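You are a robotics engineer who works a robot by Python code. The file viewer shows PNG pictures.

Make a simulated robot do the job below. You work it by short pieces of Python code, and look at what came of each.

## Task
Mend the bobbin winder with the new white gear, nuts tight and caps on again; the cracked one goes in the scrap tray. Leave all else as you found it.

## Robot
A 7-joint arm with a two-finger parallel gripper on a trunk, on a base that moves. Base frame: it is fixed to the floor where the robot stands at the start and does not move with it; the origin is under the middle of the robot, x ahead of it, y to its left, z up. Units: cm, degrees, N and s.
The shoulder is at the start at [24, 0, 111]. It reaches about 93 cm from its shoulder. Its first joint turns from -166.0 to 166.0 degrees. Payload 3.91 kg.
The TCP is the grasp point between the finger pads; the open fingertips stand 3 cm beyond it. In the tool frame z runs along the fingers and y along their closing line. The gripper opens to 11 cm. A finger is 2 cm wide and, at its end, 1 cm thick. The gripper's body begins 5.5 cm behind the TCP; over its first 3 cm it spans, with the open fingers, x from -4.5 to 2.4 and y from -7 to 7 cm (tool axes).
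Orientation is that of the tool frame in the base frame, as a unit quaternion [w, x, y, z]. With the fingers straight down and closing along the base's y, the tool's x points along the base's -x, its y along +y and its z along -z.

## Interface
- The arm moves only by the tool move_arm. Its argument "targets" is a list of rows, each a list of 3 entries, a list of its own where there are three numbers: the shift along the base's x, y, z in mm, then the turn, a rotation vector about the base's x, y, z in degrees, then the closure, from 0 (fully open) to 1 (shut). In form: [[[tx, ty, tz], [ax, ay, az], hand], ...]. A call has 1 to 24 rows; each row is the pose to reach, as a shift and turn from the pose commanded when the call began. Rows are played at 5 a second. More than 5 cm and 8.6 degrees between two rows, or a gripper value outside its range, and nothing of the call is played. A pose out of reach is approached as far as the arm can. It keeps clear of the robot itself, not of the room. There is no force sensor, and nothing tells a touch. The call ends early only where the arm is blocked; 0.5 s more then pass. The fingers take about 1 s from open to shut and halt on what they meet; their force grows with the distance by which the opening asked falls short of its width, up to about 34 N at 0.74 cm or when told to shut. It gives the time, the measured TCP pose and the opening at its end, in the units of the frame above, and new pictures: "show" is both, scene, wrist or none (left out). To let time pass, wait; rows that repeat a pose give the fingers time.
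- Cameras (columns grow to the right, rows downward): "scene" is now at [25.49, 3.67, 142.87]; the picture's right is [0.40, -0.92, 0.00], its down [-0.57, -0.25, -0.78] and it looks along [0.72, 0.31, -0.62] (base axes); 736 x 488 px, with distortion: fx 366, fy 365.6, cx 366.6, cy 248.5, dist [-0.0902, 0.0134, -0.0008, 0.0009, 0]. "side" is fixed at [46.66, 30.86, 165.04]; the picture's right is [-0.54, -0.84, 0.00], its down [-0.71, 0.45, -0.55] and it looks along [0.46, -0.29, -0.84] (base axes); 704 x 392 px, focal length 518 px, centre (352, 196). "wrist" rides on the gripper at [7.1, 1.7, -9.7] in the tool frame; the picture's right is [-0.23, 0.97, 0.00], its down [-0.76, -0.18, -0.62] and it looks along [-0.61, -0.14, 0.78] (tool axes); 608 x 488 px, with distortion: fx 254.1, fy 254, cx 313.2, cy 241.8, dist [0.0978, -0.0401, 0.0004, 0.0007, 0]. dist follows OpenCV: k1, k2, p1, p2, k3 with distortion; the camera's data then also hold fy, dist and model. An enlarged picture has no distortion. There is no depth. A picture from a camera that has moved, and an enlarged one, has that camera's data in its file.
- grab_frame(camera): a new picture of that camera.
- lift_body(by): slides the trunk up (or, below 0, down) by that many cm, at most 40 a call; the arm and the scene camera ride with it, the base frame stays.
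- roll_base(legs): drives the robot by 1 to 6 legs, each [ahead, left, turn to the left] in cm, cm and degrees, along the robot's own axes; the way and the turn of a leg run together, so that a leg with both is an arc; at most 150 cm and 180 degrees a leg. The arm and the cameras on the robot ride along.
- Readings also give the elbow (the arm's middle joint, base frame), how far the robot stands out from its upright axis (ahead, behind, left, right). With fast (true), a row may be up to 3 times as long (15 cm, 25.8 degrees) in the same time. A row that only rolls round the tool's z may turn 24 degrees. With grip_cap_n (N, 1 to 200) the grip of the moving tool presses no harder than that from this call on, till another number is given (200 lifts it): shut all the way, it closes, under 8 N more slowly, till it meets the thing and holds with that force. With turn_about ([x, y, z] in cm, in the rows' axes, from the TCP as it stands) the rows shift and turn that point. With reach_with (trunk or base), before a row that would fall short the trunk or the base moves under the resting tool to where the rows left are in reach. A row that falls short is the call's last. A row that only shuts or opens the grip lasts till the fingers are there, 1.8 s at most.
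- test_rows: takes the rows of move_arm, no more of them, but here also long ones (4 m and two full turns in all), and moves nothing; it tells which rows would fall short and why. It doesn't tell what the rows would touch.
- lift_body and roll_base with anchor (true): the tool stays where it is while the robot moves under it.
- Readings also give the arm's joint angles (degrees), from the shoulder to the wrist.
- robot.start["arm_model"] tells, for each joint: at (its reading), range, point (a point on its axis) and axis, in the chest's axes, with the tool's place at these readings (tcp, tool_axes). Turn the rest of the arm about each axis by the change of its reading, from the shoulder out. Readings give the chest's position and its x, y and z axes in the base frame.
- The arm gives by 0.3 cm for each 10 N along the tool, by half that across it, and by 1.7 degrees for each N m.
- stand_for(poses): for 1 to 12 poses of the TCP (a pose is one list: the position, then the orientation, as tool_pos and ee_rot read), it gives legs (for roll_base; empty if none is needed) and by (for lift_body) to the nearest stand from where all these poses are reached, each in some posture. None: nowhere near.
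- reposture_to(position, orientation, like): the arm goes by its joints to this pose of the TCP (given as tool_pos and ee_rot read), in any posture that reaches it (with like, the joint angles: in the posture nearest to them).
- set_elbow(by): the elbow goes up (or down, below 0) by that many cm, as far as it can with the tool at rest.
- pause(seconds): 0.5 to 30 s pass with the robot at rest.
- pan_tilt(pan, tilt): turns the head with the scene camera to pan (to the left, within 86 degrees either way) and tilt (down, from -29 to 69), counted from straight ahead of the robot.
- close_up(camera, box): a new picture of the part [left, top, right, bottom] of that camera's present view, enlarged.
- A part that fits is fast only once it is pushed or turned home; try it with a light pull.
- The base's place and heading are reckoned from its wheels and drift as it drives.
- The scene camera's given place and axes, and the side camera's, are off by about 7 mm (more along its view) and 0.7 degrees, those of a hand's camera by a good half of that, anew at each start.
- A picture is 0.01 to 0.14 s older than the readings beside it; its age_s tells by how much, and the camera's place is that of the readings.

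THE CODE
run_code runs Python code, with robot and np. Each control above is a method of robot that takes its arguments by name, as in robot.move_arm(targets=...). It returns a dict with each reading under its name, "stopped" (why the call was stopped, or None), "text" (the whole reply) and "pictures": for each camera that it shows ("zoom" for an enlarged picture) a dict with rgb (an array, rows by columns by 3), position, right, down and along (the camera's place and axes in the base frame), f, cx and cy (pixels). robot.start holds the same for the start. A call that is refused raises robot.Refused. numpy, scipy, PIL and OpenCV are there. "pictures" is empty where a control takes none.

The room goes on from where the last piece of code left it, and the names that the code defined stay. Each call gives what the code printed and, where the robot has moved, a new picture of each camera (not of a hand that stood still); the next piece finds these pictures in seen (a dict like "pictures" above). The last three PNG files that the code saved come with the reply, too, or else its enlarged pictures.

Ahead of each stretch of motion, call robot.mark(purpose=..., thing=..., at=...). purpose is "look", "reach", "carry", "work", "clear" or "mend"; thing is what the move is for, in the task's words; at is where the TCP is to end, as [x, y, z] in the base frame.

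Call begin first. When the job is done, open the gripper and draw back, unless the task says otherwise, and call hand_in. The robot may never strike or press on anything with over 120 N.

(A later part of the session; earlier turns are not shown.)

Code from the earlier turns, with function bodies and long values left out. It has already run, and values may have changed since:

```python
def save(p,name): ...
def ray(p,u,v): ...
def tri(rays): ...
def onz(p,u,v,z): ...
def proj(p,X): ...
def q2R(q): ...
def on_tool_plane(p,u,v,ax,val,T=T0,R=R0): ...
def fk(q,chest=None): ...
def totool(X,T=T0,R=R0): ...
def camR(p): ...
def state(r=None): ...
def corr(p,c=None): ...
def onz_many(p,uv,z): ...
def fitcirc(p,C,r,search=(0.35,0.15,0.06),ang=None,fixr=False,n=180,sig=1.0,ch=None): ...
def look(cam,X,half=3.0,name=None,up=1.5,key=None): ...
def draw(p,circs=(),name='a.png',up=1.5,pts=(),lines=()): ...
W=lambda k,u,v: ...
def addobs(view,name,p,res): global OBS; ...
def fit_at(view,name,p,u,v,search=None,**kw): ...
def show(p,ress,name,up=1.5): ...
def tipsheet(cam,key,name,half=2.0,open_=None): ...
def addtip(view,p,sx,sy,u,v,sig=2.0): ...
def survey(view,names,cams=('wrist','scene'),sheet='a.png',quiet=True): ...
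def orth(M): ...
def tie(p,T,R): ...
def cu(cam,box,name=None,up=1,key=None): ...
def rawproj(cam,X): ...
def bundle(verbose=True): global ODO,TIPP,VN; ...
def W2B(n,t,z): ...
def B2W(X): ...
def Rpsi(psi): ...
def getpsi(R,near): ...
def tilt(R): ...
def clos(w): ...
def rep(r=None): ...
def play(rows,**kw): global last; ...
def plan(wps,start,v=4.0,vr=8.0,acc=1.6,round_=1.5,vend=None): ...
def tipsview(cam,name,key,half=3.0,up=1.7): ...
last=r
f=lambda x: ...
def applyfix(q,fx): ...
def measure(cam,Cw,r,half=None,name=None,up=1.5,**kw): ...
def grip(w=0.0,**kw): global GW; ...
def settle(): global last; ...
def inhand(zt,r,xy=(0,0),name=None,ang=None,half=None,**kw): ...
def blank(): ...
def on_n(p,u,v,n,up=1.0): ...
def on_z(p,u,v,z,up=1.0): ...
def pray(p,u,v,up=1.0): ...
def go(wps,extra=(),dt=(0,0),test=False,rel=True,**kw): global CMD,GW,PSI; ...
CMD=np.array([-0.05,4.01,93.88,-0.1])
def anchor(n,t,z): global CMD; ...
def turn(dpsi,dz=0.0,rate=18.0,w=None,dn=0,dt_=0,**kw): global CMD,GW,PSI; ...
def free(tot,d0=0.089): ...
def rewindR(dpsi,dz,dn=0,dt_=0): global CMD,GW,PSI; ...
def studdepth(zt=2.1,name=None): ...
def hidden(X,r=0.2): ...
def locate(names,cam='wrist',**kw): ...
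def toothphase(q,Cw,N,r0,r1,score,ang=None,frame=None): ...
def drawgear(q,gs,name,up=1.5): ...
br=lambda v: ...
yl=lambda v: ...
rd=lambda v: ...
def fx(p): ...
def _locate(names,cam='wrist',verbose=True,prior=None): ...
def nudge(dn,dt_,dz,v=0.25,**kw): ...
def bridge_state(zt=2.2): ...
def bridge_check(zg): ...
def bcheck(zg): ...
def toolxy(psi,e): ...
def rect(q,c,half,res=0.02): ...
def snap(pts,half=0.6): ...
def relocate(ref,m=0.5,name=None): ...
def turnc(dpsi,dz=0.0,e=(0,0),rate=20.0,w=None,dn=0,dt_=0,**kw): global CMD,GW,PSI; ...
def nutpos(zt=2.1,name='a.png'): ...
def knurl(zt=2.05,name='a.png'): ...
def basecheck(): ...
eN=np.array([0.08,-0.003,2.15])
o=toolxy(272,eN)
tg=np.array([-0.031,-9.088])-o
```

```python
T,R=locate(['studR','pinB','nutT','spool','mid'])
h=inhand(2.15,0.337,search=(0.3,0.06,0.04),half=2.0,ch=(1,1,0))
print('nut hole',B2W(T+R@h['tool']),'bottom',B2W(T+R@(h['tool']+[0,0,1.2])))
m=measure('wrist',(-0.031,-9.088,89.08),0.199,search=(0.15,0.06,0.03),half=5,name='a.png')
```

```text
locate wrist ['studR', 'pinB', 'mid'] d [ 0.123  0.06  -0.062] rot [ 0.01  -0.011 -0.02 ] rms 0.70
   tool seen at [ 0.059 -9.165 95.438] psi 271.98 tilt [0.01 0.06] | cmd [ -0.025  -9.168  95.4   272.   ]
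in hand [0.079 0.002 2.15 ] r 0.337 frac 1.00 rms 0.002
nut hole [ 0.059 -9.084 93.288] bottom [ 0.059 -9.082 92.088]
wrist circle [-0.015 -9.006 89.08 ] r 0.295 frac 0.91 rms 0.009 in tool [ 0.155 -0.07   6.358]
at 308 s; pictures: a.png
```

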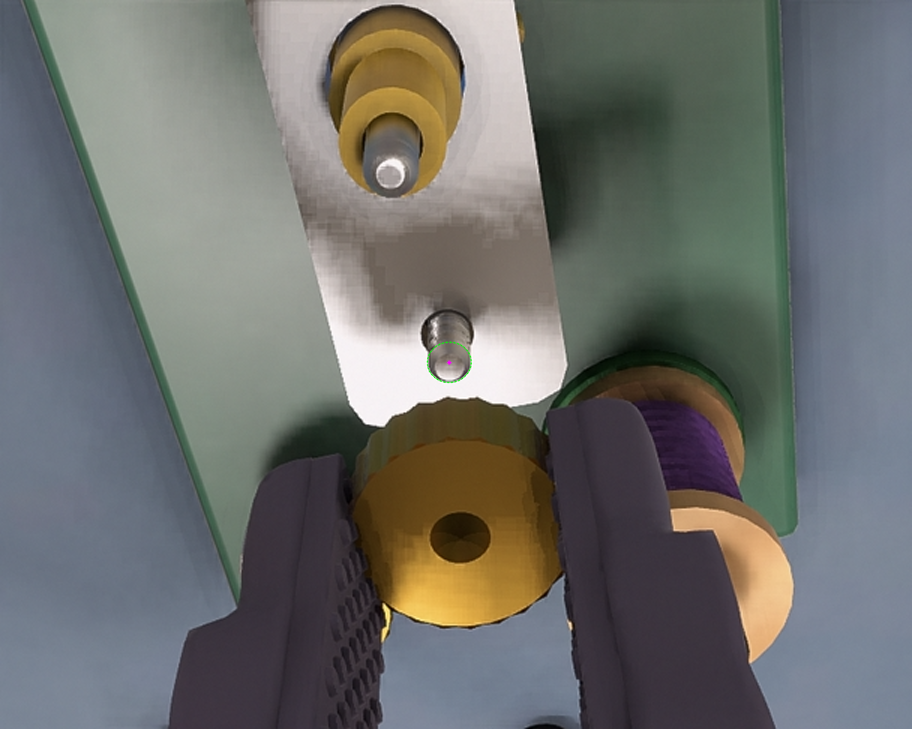

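```python
nudge(-0.085,0.0,-2.68,v=0.9)
```

```text
4 rows; t=308.9 W [-0.076 -9.086 92.58 ] psi 271.86 tilt [0.09 0.07] w 2.21 j [-51.6, 111.9, 82.6, 115.6, 67.3, 87.0, -156.0] trunk -51.5
at 309 s; pictures: scene, wrist, side
```

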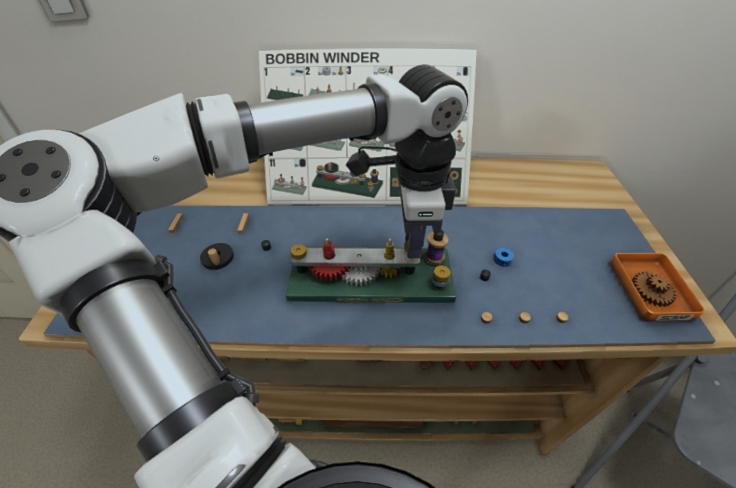

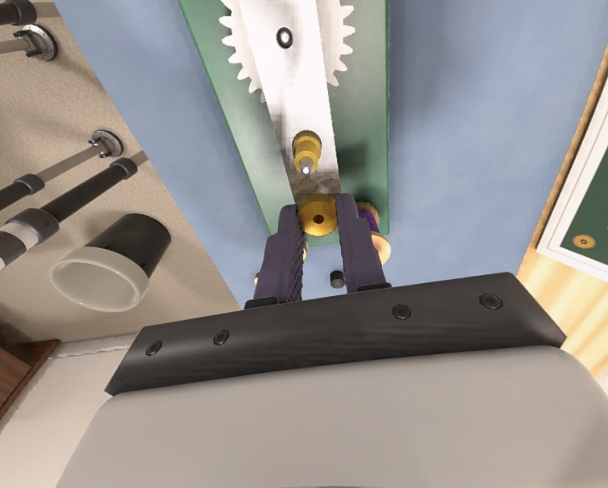

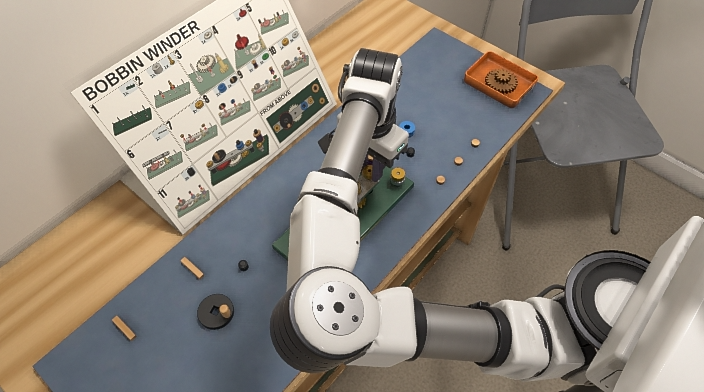

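```python
T,R=locate(['pinB','nutT','spool','mid'])
print('nut bottom',B2W(T+R@(eN+[0,0,1.2])))
look('wrist',W2B(0,-7.5,88.5),4,'a.png',1.5)
```

```text
locate wrist ['pinB', 'mid'] d [ 0.045 -0.057  0.115] rot [ 0.007 -0.006 -0.011] rms 0.69
   tool seen at [-0.03  -9.143 92.695] psi 271.85 tilt [0.07 0.08] | cmd [ -0.11   -9.168  92.72  272.   ]
nut bottom [-0.032 -9.059 89.345]
at 309 s; pictures: a.png
```

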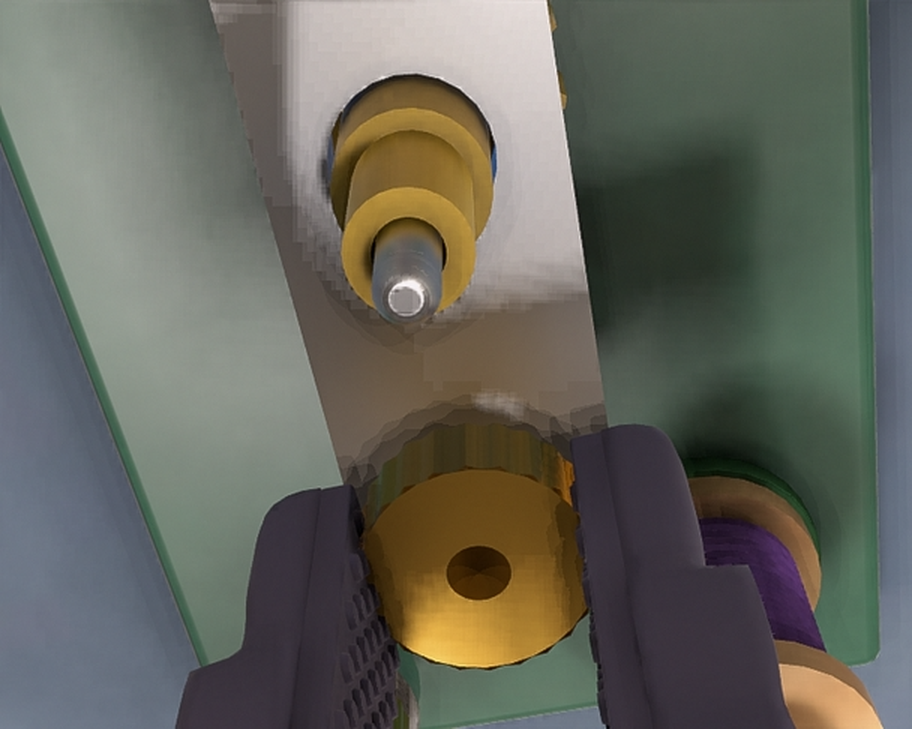

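```python
nudge(0,-0.02,-1.04,v=0.22)
```

```text
5 rows; t=310.1 W [ 0.077 -9.1   91.87 ] psi 271.86 tilt [-0.09 -0.07] w 2.21 j [-51.5, 111.3, 83.7, 116.1, 68.1, 86.1, -156.2] trunk -51.5
at 310 s; pictures: scene, wrist, side
```

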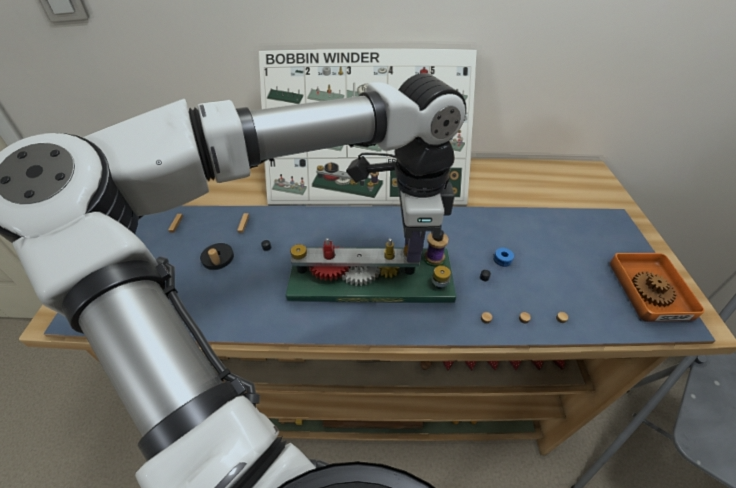

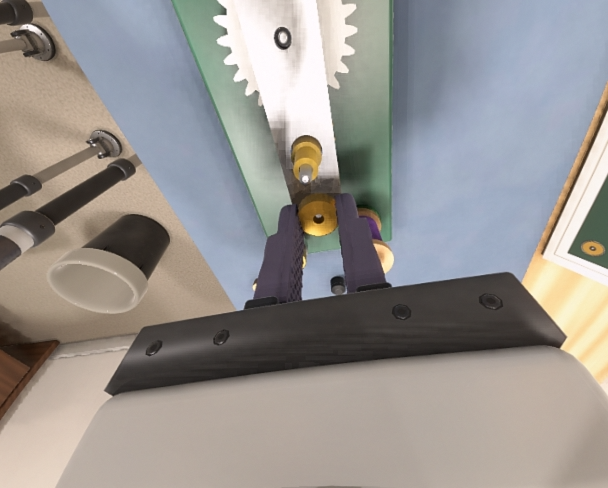

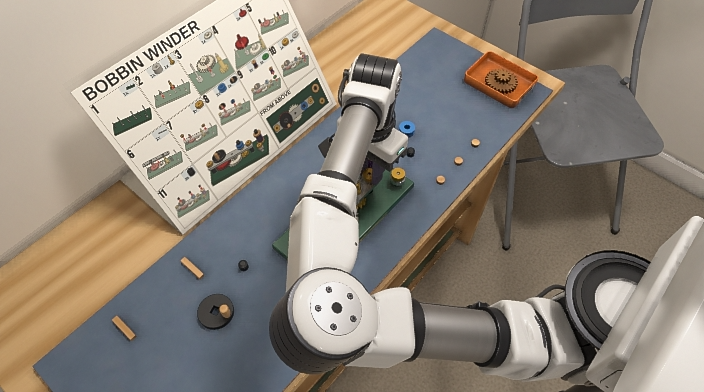

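```python
T,R=locate(['pinB','mid'])
h,dep=studdepth(zt=2.15,name='a.png')
```

```text
locate wrist ['pinB', 'mid'] d [-0.09  -0.039 -0.024] rot [-0.002 -0.007 -0.007] rms 0.65
   tool seen at [-0.013 -9.139 91.846] psi 271.89 tilt [-0.   -0.01] | cmd [ -0.11   -9.188  91.68  272.   ]
in hand [0.081 0.004 2.15 ] r 0.336 frac 0.89 rms 0.007
stud top below nut top 0.500 (edge 63.6)
at 310 s; pictures: a.png
```

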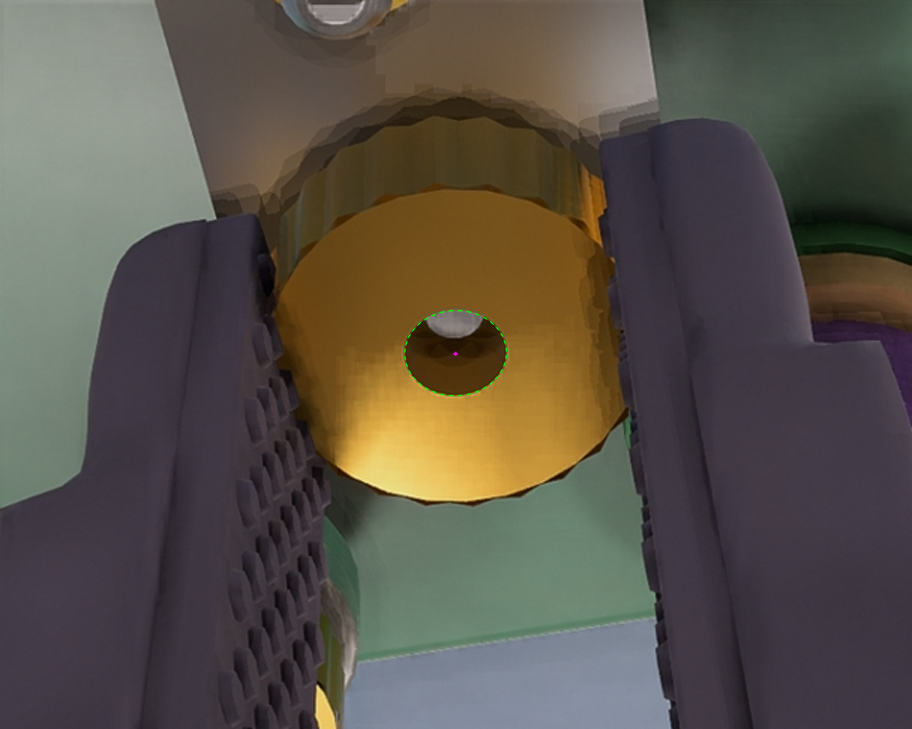

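```python
robot.mark(purpose='work',thing='right nut',at=[float(x) for x in W2B(-0.031,-9.088,91.27)])
turnc(-319,-0.12,e=eN,rate=20,dn=0.03,dt_=0.01)
```

```text
17 rows; t=314.0 W [ 0.09  -9.198 91.64 ] psi -46.91 tilt [0. 0.] w 2.21 j [-48.8, 97.0, 75.4, 116.0, 77.1, 99.9, 158.4] trunk -51.5
at 314 s; pictures: scene, wrist, side
```

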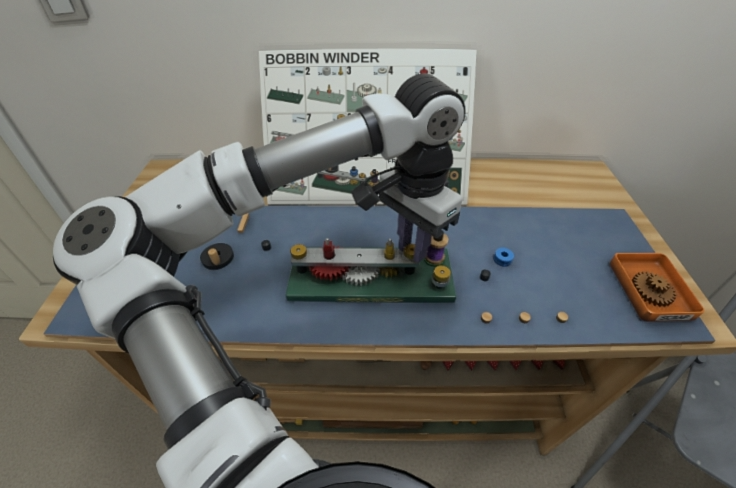

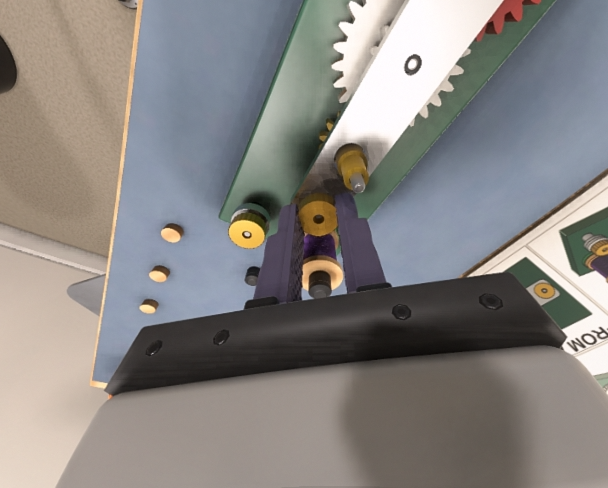

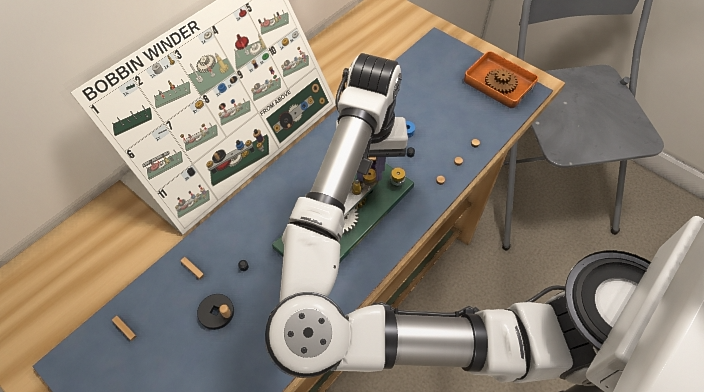

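```python
h,dep=studdepth(zt=2.15,name='a.png'); print(CMD)
r=locate(['nutT','spool','capB_p','d1','d2','bob_p'])
```

```text
in hand [0.084 0.003 2.15 ] r 0.337 frac 1.00 rms 0.002
stud top below nut top 0.405 (edge 64.9)
[ -0.029  -9.154  91.56  -47.   ]
locate wrist ['nutT', 'spool', 'capB_p', 'd1', 'd2'] d [-0.052  0.056  0.009] rot [-0.008  0.016  0.001] rms 0.39
   tool seen at [ 0.038 -9.142 91.649] psi -46.89 tilt [-0.05  0.02] | cmd [ -0.029  -9.154  91.56  -47.   ]
at 314 s; pictures: a.png
```

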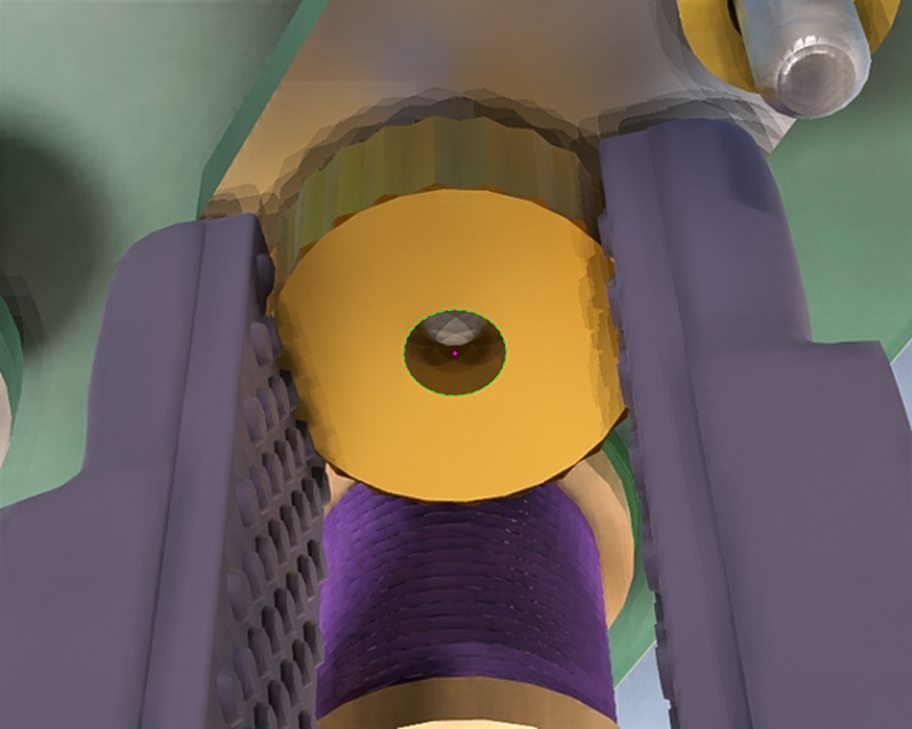

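```python
rewindR(315,0.06,dn=-0.04,dt_=0.055)
```

```text
t=314.7 W [-0.067 -9.057 91.46 ] psi -46.91 tilt [-0.06 -0.1 ] w 2.99 j [-49.0, 96.8, 75.5, 116.1, 77.3, 99.8, 158.6] trunk -51.5 
t=318.7 W [-0.094 -9.112 91.54 ] psi 268.01 tilt [0.25 0.04] w 2.99 j [-51.8, 111.5, 84.0, 116.5, 68.3, 85.5, -152.2] trunk -51.5
at 319 s; pictures: scene, wrist, side
```

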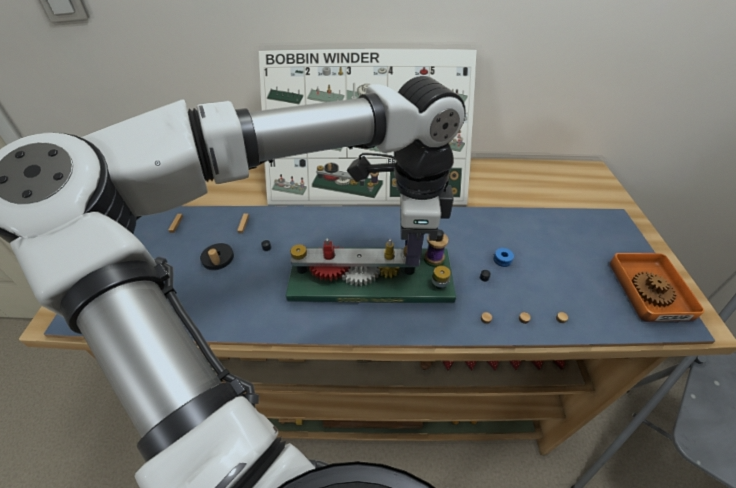

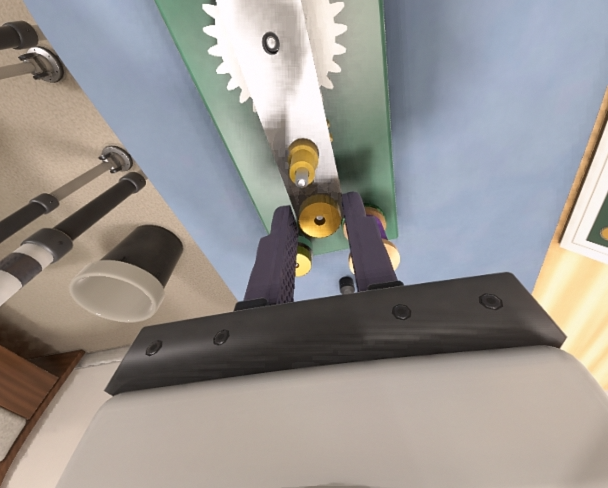

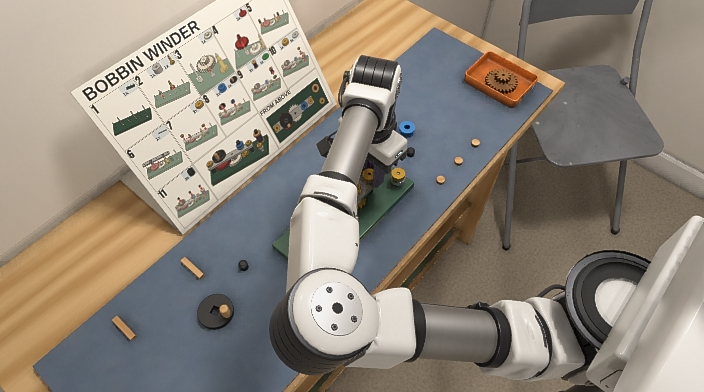

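```python
T,R=locate(['pinB','mid'])
e=nutpos(zt=T[2]-89.485); print(CMD)
```

```text
locate wrist ['pinB', 'mid'] d [0.007 0.015 0.039] rot [ 0.003 -0.006 -0.008] rms 0.60
   tool seen at [-0.086 -9.097 91.579] psi 267.92 tilt [0.25 0.01] | cmd [ -0.069  -9.099  91.62  268.   ]
in hand [-0.008  0.051  2.094] r 1.234 frac 0.92 rms 0.008
nut by size [0.042 0.063 2.012] -> offset n,t [0.064 0.04 ]  at fixed z [ 0.051 -0.009]
[ -0.069  -9.099  91.62  268.   ]
at 319 s; pictures: a.png
```

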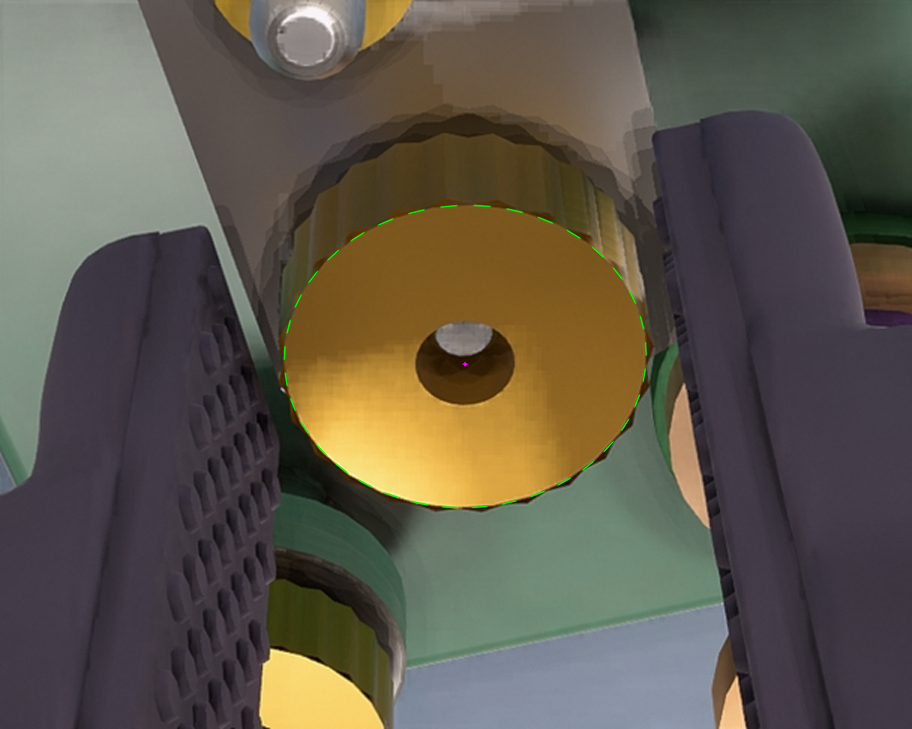

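```python
for k in range(3):
    grip(0)
    turn(-315,-0.10,rate=22,dn=0.025 if k==0 else 0)
    h,dep=studdepth(zt=2.08,name='a.png'); ex=0.405-0.0875*(k+1); print('expected %.3f'%ex)
    if abs(dep-ex)>0.04 or k==2 or last['stopped']: break
    rewindR(315,0.012)
print(CMD)
```

```text
t=319.5 W [-0.044 -9.085 91.54 ] psi 268.01 tilt [0.41 0.01] w 2.17 j [-51.8, 111.5, 84.0, 116.5, 68.3, 85.4, -152.2] trunk -51.5 
16 rows; t=323.1 W [-0.002 -9.014 91.48 ] psi -46.91 tilt [0.16 0.04] w 2.17 j [-49.2, 97.8, 76.0, 116.3, 76.8, 98.9, 158.7] trunk -51.5 
in hand [-0.041 -0.005  2.08 ] r 0.339 frac 1.00 rms 0.002
stud top below nut top 0.320 (edge 94.9)
expected 0.318
t=323.9 W [ 0.001 -9.005 91.48 ] psi -47.13 tilt [ 0.1  -0.06] w 2.99 j [-49.2, 97.8, 76.0, 116.3, 76.8, 98.9, 158.7] trunk -51.5 
t=327.9 W [ 0.098 -9.169 91.45 ] psi 267.85 tilt [ 0.04 -0.25] w 2.99 j [-51.3, 108.7, 82.5, 116.3, 70.0, 88.1, -153.1] trunk -51.5 
t=328.6 W [ 0.057 -9.167 91.44 ] psi 267.85 tilt [ 0.04 -0.25] w 2.19 j [-51.3, 108.7, 82.5, 116.3, 70.0, 88.1, -153.1] trunk -51.5 
16 rows; t=332.2 W [ 0.013 -9.071 91.46 ] psi -47.16 tilt [ 0.19 -0.12] w 2.19 j [-48.9, 96.0, 75.6, 116.4, 78.1, 99.8, 158.7] trunk -51.5 
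in hand [0.069 0.004 2.08 ] r 0.337 frac 1.00 rms 0.002
stud top below nut top 0.225 (edge 115.8)
expected 0.230
t=332.9 W [ 0.036 -9.203 91.31 ] psi -46.91 tilt [-0.02 -0.26] w 2.99 j [-49.0, 96.0, 75.7, 116.5, 78.1, 99.8, 158.3] trunk -51.5 
t=337.0 W [ 0.08  -9.091 91.47 ] psi 268.01 tilt [-0.09 -0.07] w 2.99 j [-51.5, 110.8, 83.8, 116.2, 68.6, 86.1, -152.3] trunk -51.5 
t=337.8 W [ 0.038 -9.089 91.46 ] psi 268.01 tilt [-0.09 -0.07] w 2.2 j [-51.5, 110.8, 83.8, 116.2, 68.6, 86.2, -152.3] trunk -51.5 
16 rows; t=341.4 W [ 0.17  -9.034 91.26 ] psi -47.13 tilt [0.06 0.1 ] w 2.2 j [-49.1, 97.0, 76.2, 116.4, 77.5, 99.0, 158.7] trunk -51.5 
in hand [ 0.015 -0.003  2.08 ] r 0.338 frac 1.00 rms 0.001
stud top below nut top 0.140 (edge 125.2)
expected 0.143
[ -0.044  -9.099  91.344 -47.   ]
at 341 s; pictures: scene, wrist, side, a.png
```

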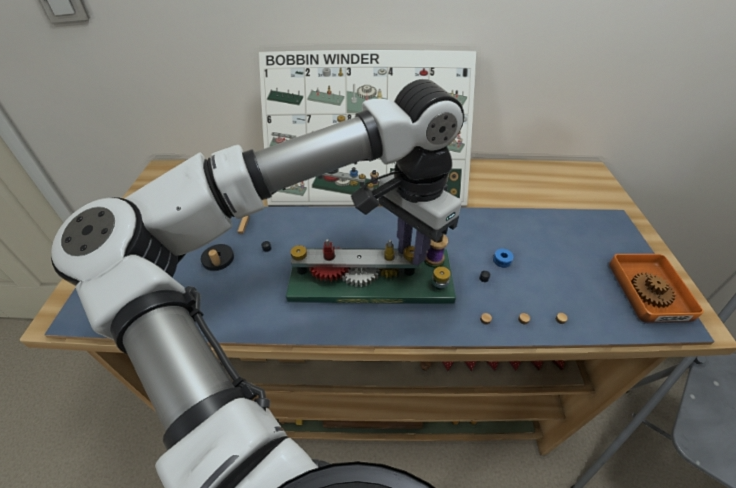

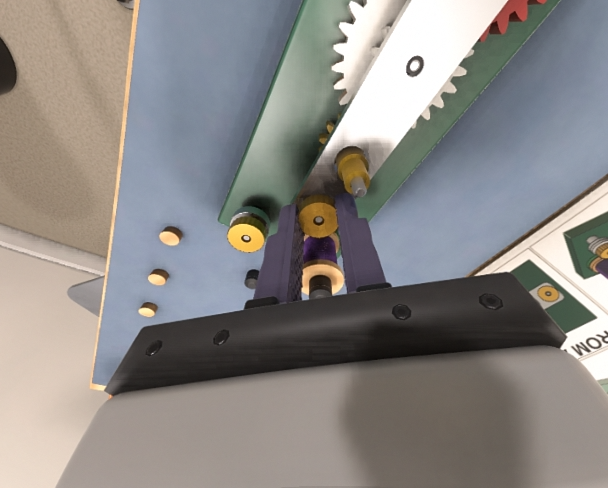

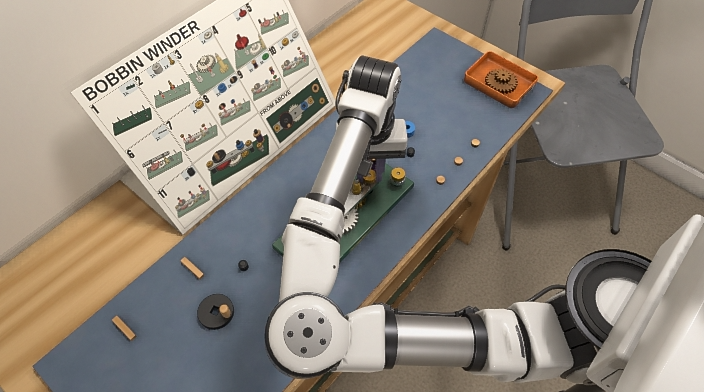

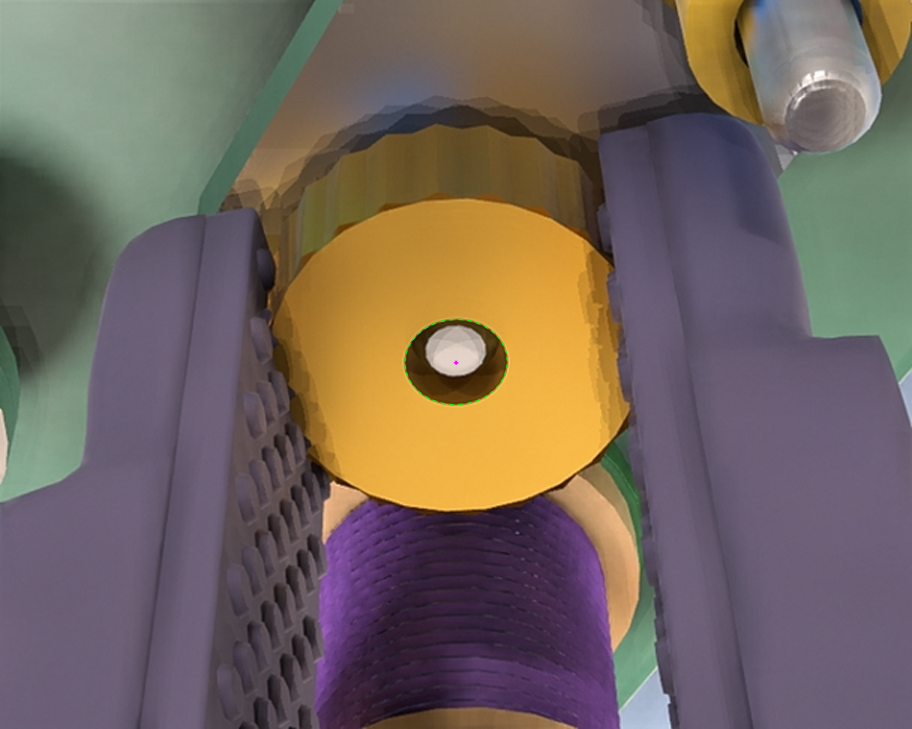

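```python
rewindR(315,0.012); grip(0)
turn(-180,-0.06,rate=20)
knurl(2.08); basecheck(); print(CMD)
```

```text
t=342.1 W [ 0.172 -9.024 91.26 ] psi -47.28 tilt [0.06 0.1 ] w 3.0 j [-49.1, 96.9, 76.2, 116.4, 77.5, 99.0, 158.8] trunk -51.5 
t=346.2 W [ 0.149 -8.997 91.25 ] psi 268.01 tilt [ 0.16 -0.03] w 3.0 j [-51.7, 111.6, 84.6, 116.4, 68.3, 84.9, -152.1] trunk -51.5 
t=347.0 W [ 0.001 -9.005 91.33 ] psi 268.01 tilt [ 0.16 -0.03] w 2.21 j [-51.7, 111.6, 84.6, 116.4, 68.3, 85.0, -152.0] trunk -51.5 
10 rows; t=349.4 W [ 0.012 -8.966 91.29 ] psi 88.01 tilt [0. 0.] w 2.2 j [-49.7, 99.6, 77.6, 116.4, 75.8, 96.7, 24.2] trunk -51.5 
in hand [-0.038 -0.002  2.08 ] r 0.338 frac 1.00 rms 0.002
stud top below nut top 0.090 (edge 74.7)
knurl phase (deg, strength) [(np.float64(3.82), np.float64(61.0)), (np.float64(1.33), np.float64(6.7))] width 2.2
scene circle [ -3.152 -13.69   87.786] r 1.226 frac 0.99 rms 0.007
      was [ -3.137 -13.686  87.786]
scene circle [  2.658 -13.495  89.291] r 1.706 frac 0.74 rms 0.011
      was [  2.662 -13.491  89.291]
scene circle [-0.06  -5.578 91.6  ] r 0.203 frac 0.93 rms 0.011
      was [-0.03 -5.58 91.6 ]
[-0.044 -9.099 91.296 88.   ]
at 349 s; pictures: scene, wrist, side, a.png
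```

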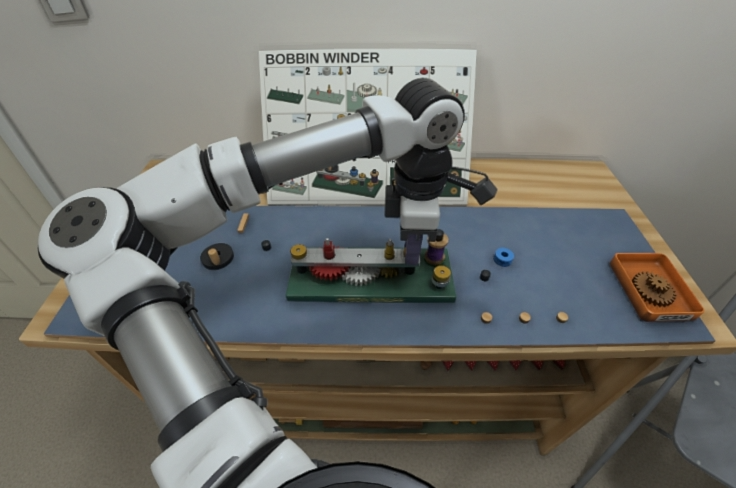

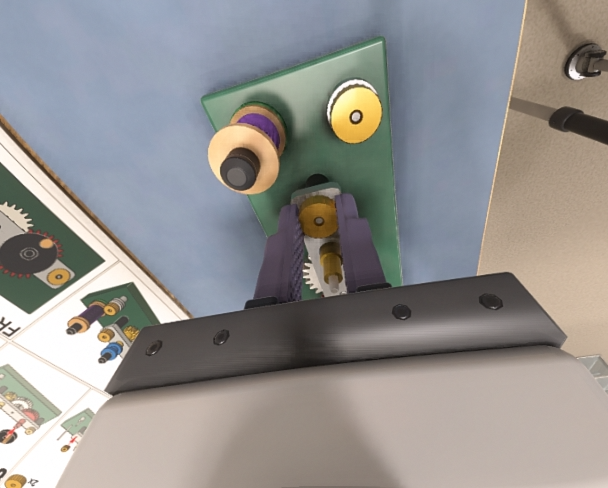

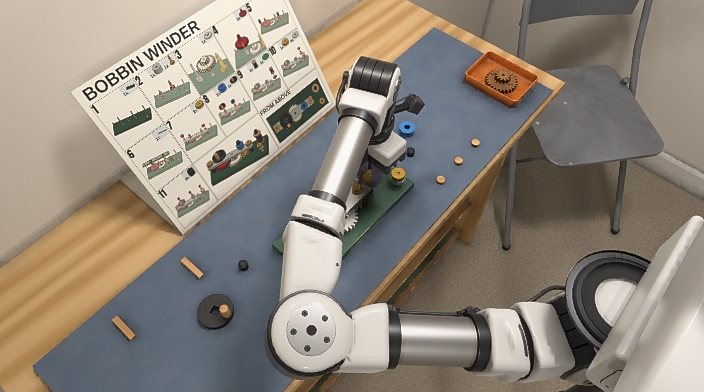

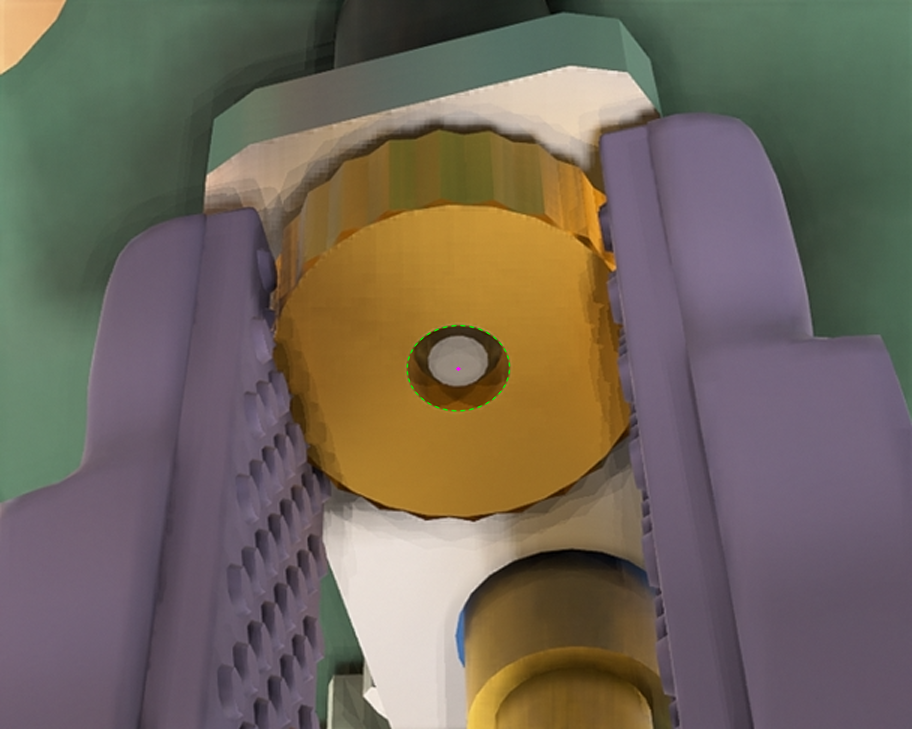

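```python
turn(-44,-0.01,rate=6.5)
knurl(2.08); basecheck(); print(CMD)
```

```text
8 rows; t=351.3 W [ 0.041 -8.975 91.28 ] psi 44.65 tilt [-0.31  0.28] w 2.33 j [-49.5, 99.2, 77.6, 116.2, 76.0, 97.1, 67.5] trunk -51.5 
in hand [-0.027 -0.002  2.08 ] r 0.339 frac 1.00 rms 0.002
stud top below nut top 0.085 (edge 118.1)
knurl phase (deg, strength) [(np.float64(6.38), np.float64(31.3)), (np.float64(7.1), np.float64(3.3))] width 2.33
   drop nutR_p 5.2
scene circle [ -3.152 -13.695  87.786] r 1.226 frac 0.99 rms 0.007
      was [ -3.137 -13.686  87.786]
scene circle [  2.64  -13.507  89.291] r 1.694 frac 0.76 rms 0.009
      was [  2.662 -13.491  89.291]
scene circle [-0.058 -5.591 91.6  ] r 0.202 frac 0.99 rms 0.009
      was [-0.03 -5.58 91.6 ]
[-0.044 -9.099 91.286 44.   ]
at 351 s; pictures: scene, wrist, side, a.png
```

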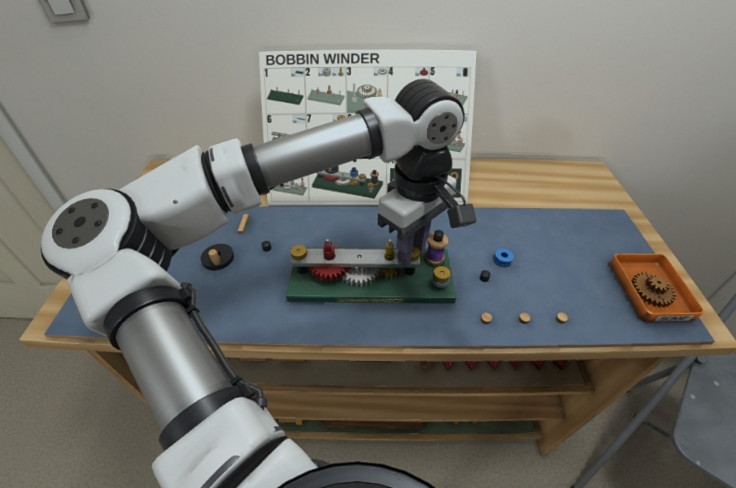

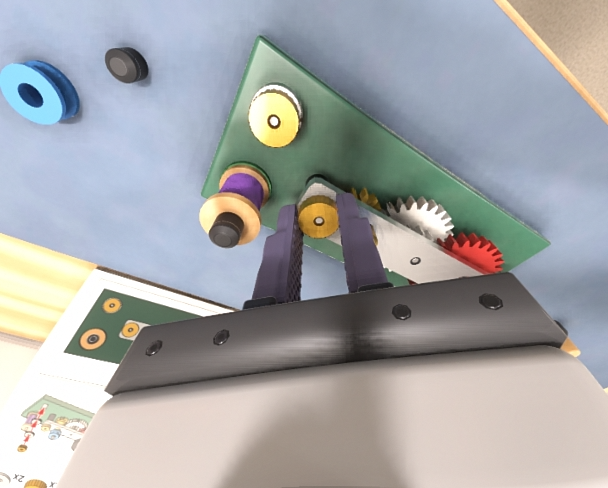

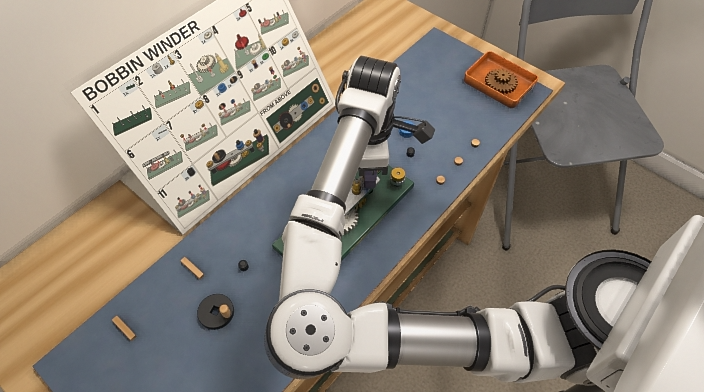

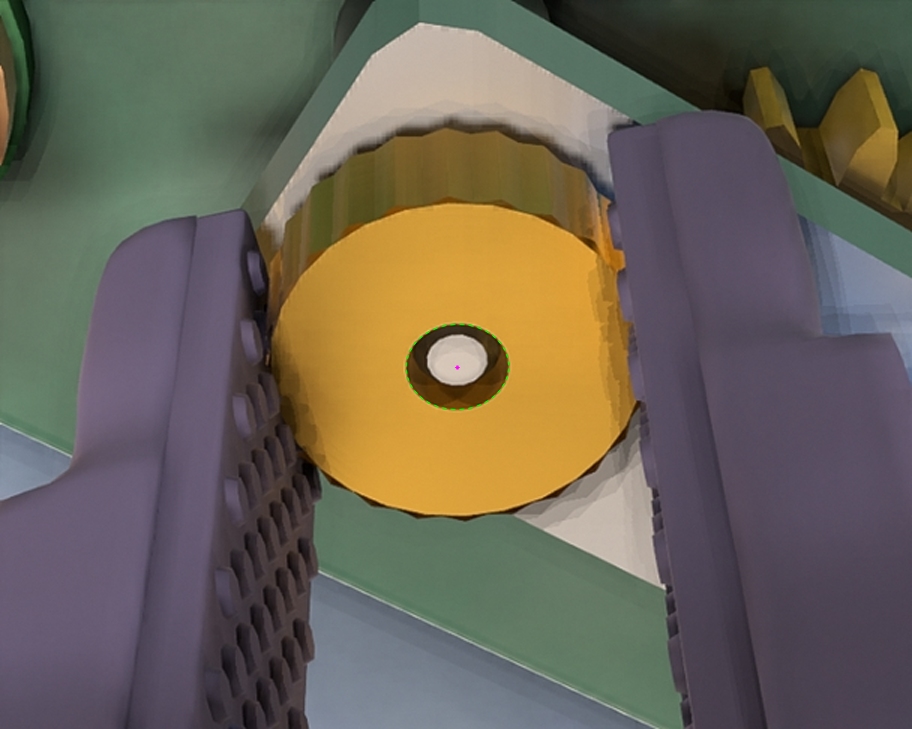

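```python
robot.mark(purpose='clear',thing='right nut',at=[float(x) for x in W2B(-0.04,-9.1,96.0)])
grip(3.0)
robot.mark(purpose='reach',thing='blue bobbin',at=[float(x) for x in W2B(3.85,-26.06,85.95)])
go([(-0.044,-9.1,96.2,44,3.0),(3.85,-26.06,95.5,84,4.4),(3.85,-26.06,88.2,90,4.4)],v=3.0,vr=8.4,round_=1.5)
```

```text
t=352.1 W [ 0.057 -8.99  91.29 ] psi 43.98 tilt [-0.25  0.06] w 2.98 j [-49.5, 99.1, 77.5, 116.2, 76.1, 97.2, 68.1] trunk -51.5 
13 rows; t=355.1 W [  3.937 -25.966  88.23 ] psi 89.89 tilt [-0.21  0.28] w 4.42 j [-22.1, 104.8, 90.2, 98.6, 75.2, 87.9, 14.7] trunk -51.5
at 355 s; pictures: scene, wrist, side
```

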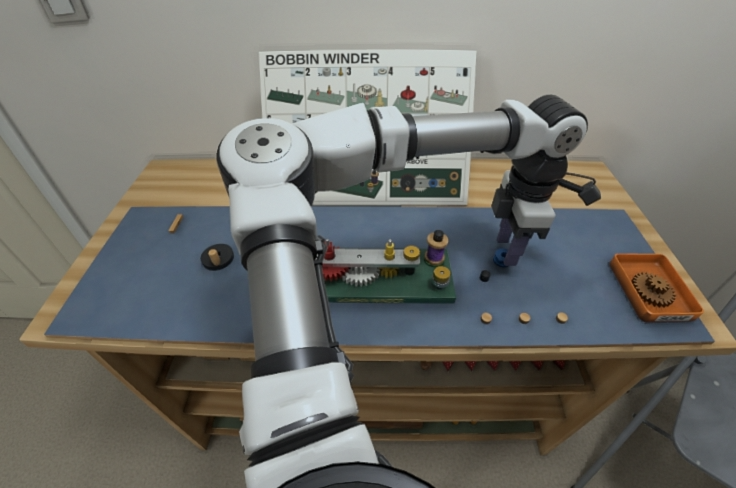

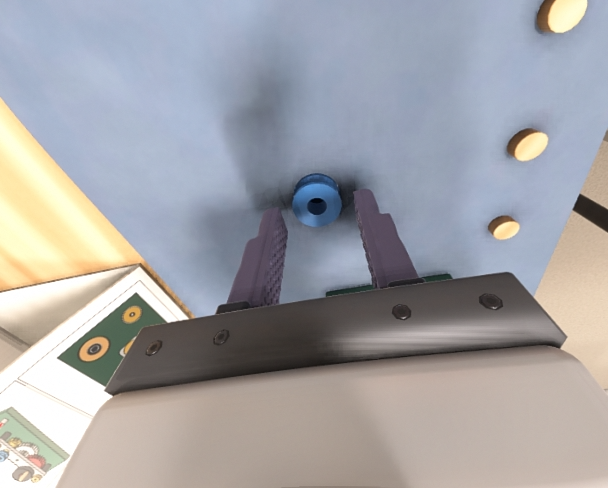

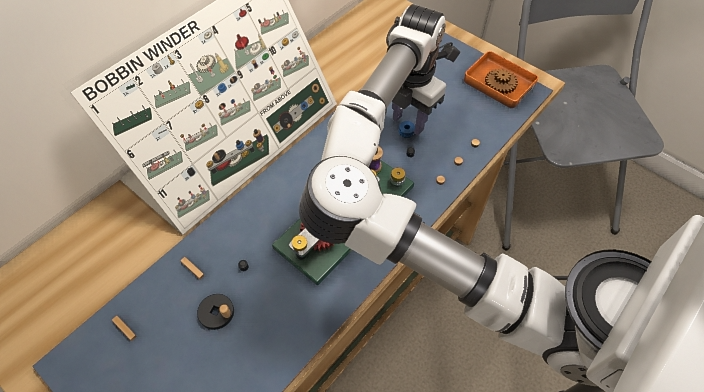

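```python
T,R=locate(['bob_p','capB_p','d1','d2','d3'])
h=inhand(T[2]-84.44,1.592,search=(0.4,0.15,0.05),half=3,name='a.png'); print(toolxy(CMD[3],h['tool']))
```

```text
locate wrist ['bob_p', 'd1', 'd2', 'd3'] d [-0.136 -0.164 -0.04 ] rot [-0.059 -0.037 -0.045] rms 0.88
   tool seen at [  3.8  -26.13  88.19] psi 89.79 tilt [-0.18  0.19] | cmd [  3.85 -26.06  88.2   90.  ]
in hand [ 0.03  -0.102  3.75 ] r 1.584 frac 0.91 rms 0.007
[ 0.102 -0.03 ]
at 355 s; pictures: a.png
```

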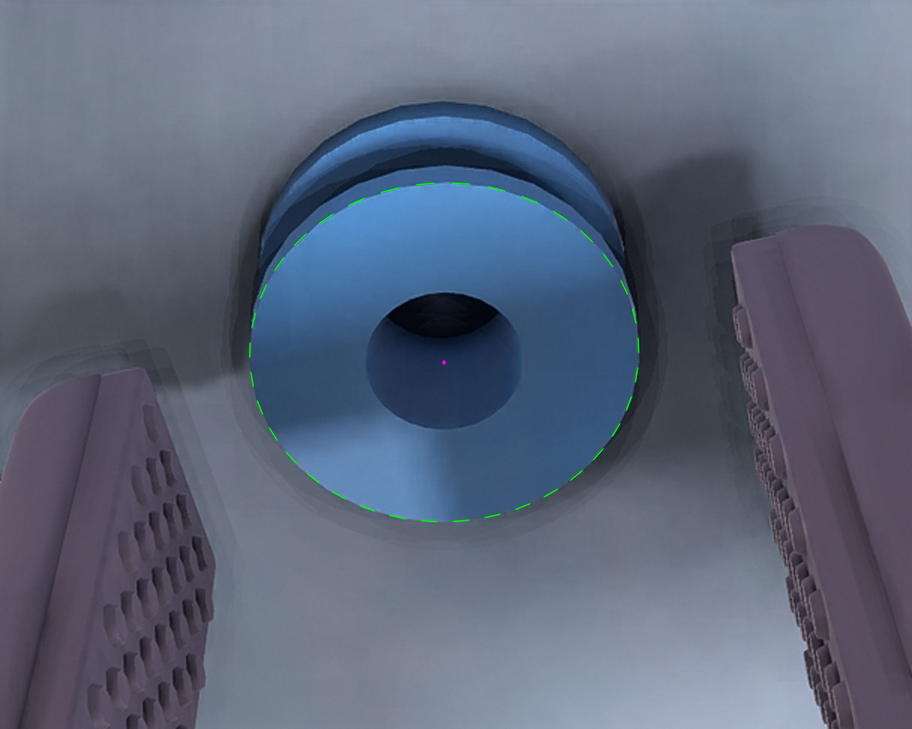

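```python
go([(3.93,-26.07,85.95,90,4.0)],v=0.9)
grip(0)
```

```text
4 rows; t=356.4 W [  4.055 -25.991  85.85 ] psi 90.14 tilt [ 0.05 -0.25] w 4.02 j [-22.3, 103.1, 92.0, 99.3, 77.2, 85.8, 14.4] trunk -51.5 
t=357.2 W [  4.067 -25.984  85.85 ] psi 90.14 tilt [ 0.05 -0.25] w 3.13 j [-22.3, 103.1, 92.0, 99.3, 77.2, 85.8, 14.4] trunk -51.5
at 357 s; pictures: scene, wrist, side
```

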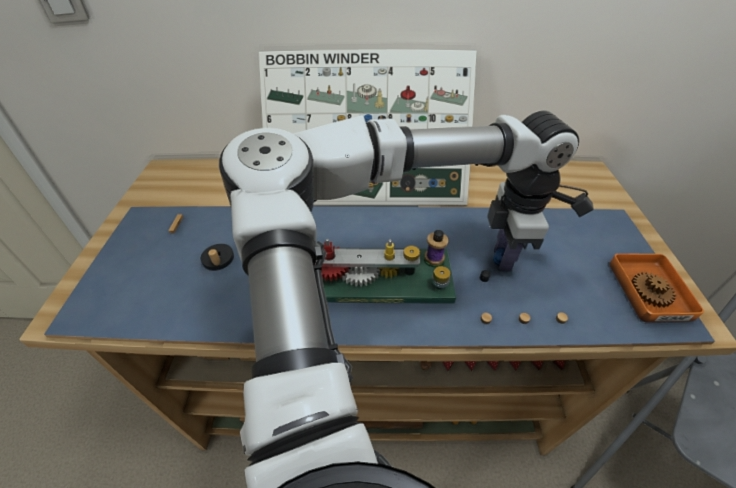

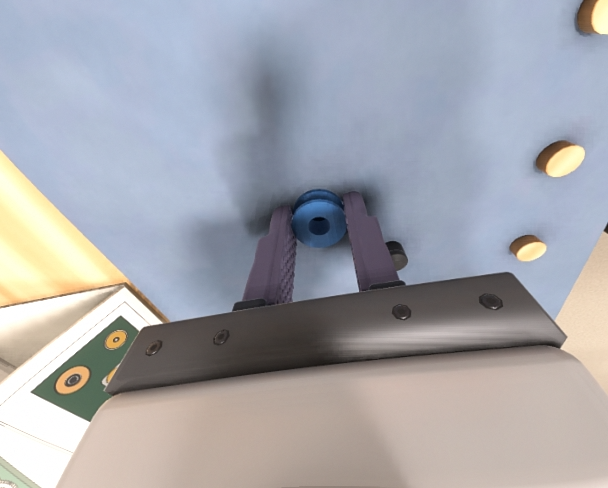

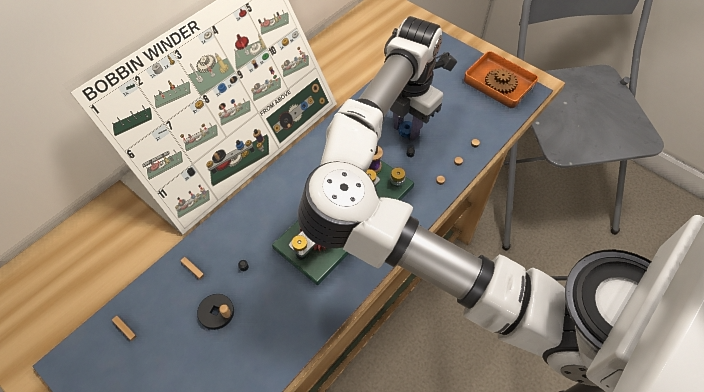

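```python
T,R=locate(['d1','d2','d3'])
h=inhand(1.5,1.592,search=(0.4,0.15,0.05),half=3,name='a.png')
h=inhand(1.5,0.645,search=(0.3,0.1,0.05),half=3)
```

```text
locate wrist ['d1', 'd2'] d [-0.121 -0.085  0.068] rot [-0.026 -0.002 -0.025] rms 0.59
   tool seen at [  3.946 -26.069  85.918] psi 89.95 tilt [-0.06 -0.28] | cmd [  3.93 -26.07  85.95  90.  ]
in hand [0.103 0.02  1.5  ] r 1.660 frac 0.73 rms 0.014
in hand [0.025 0.008 1.5  ] r 0.643 frac 0.99 rms 0.009
at 357 s; pictures: a.png
```

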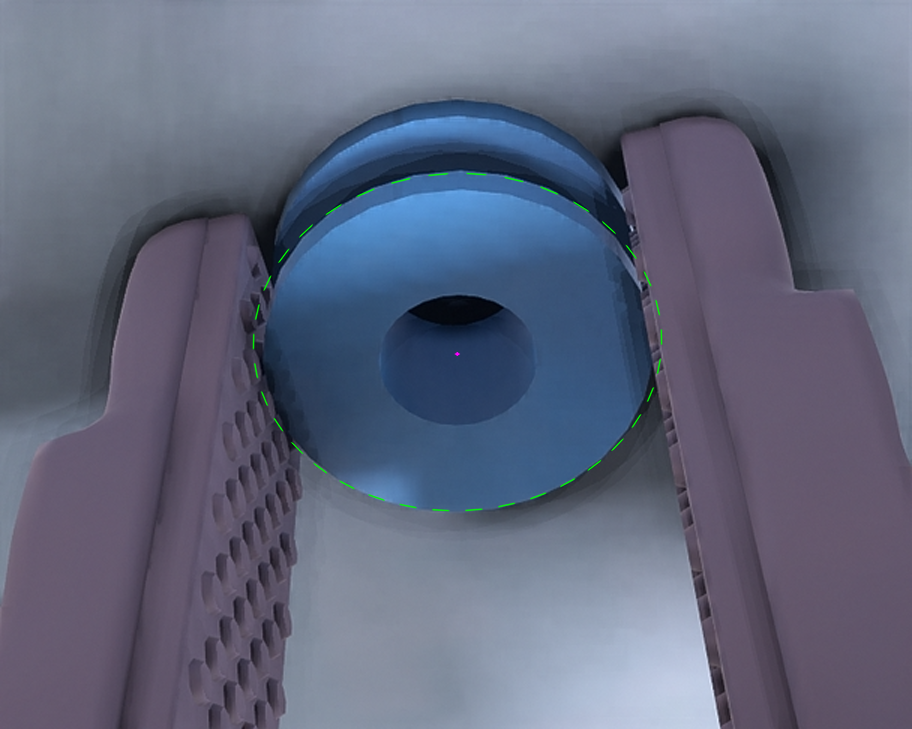

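```python
eB=np.array([0.012,0.004,1.52])
robot.mark(purpose='carry',thing='blue bobbin',at=[float(x) for x in W2B(-0.03,-5.585,91.99)])
go([(3.93,-26.07,90.0,90,0),(3.4,-23.0,96.8,90,0),(-0.05,-5.57,96.8,90,0),(-0.05,-5.57,95.3,90,0,1.2),(-0.05,-5.57,94.25,90,0,0.5)],v=2.8,round_=1.8)
```

```text
17 rows; t=360.9 W [ 0.011 -5.597 94.22 ] psi 89.89 tilt [0. 0.] w 3.13 j [-55.5, 105.8, 76.9, 115.4, 70.1, 94.7, 28.4] trunk -51.5
at 361 s; pictures: scene, wrist, side
```

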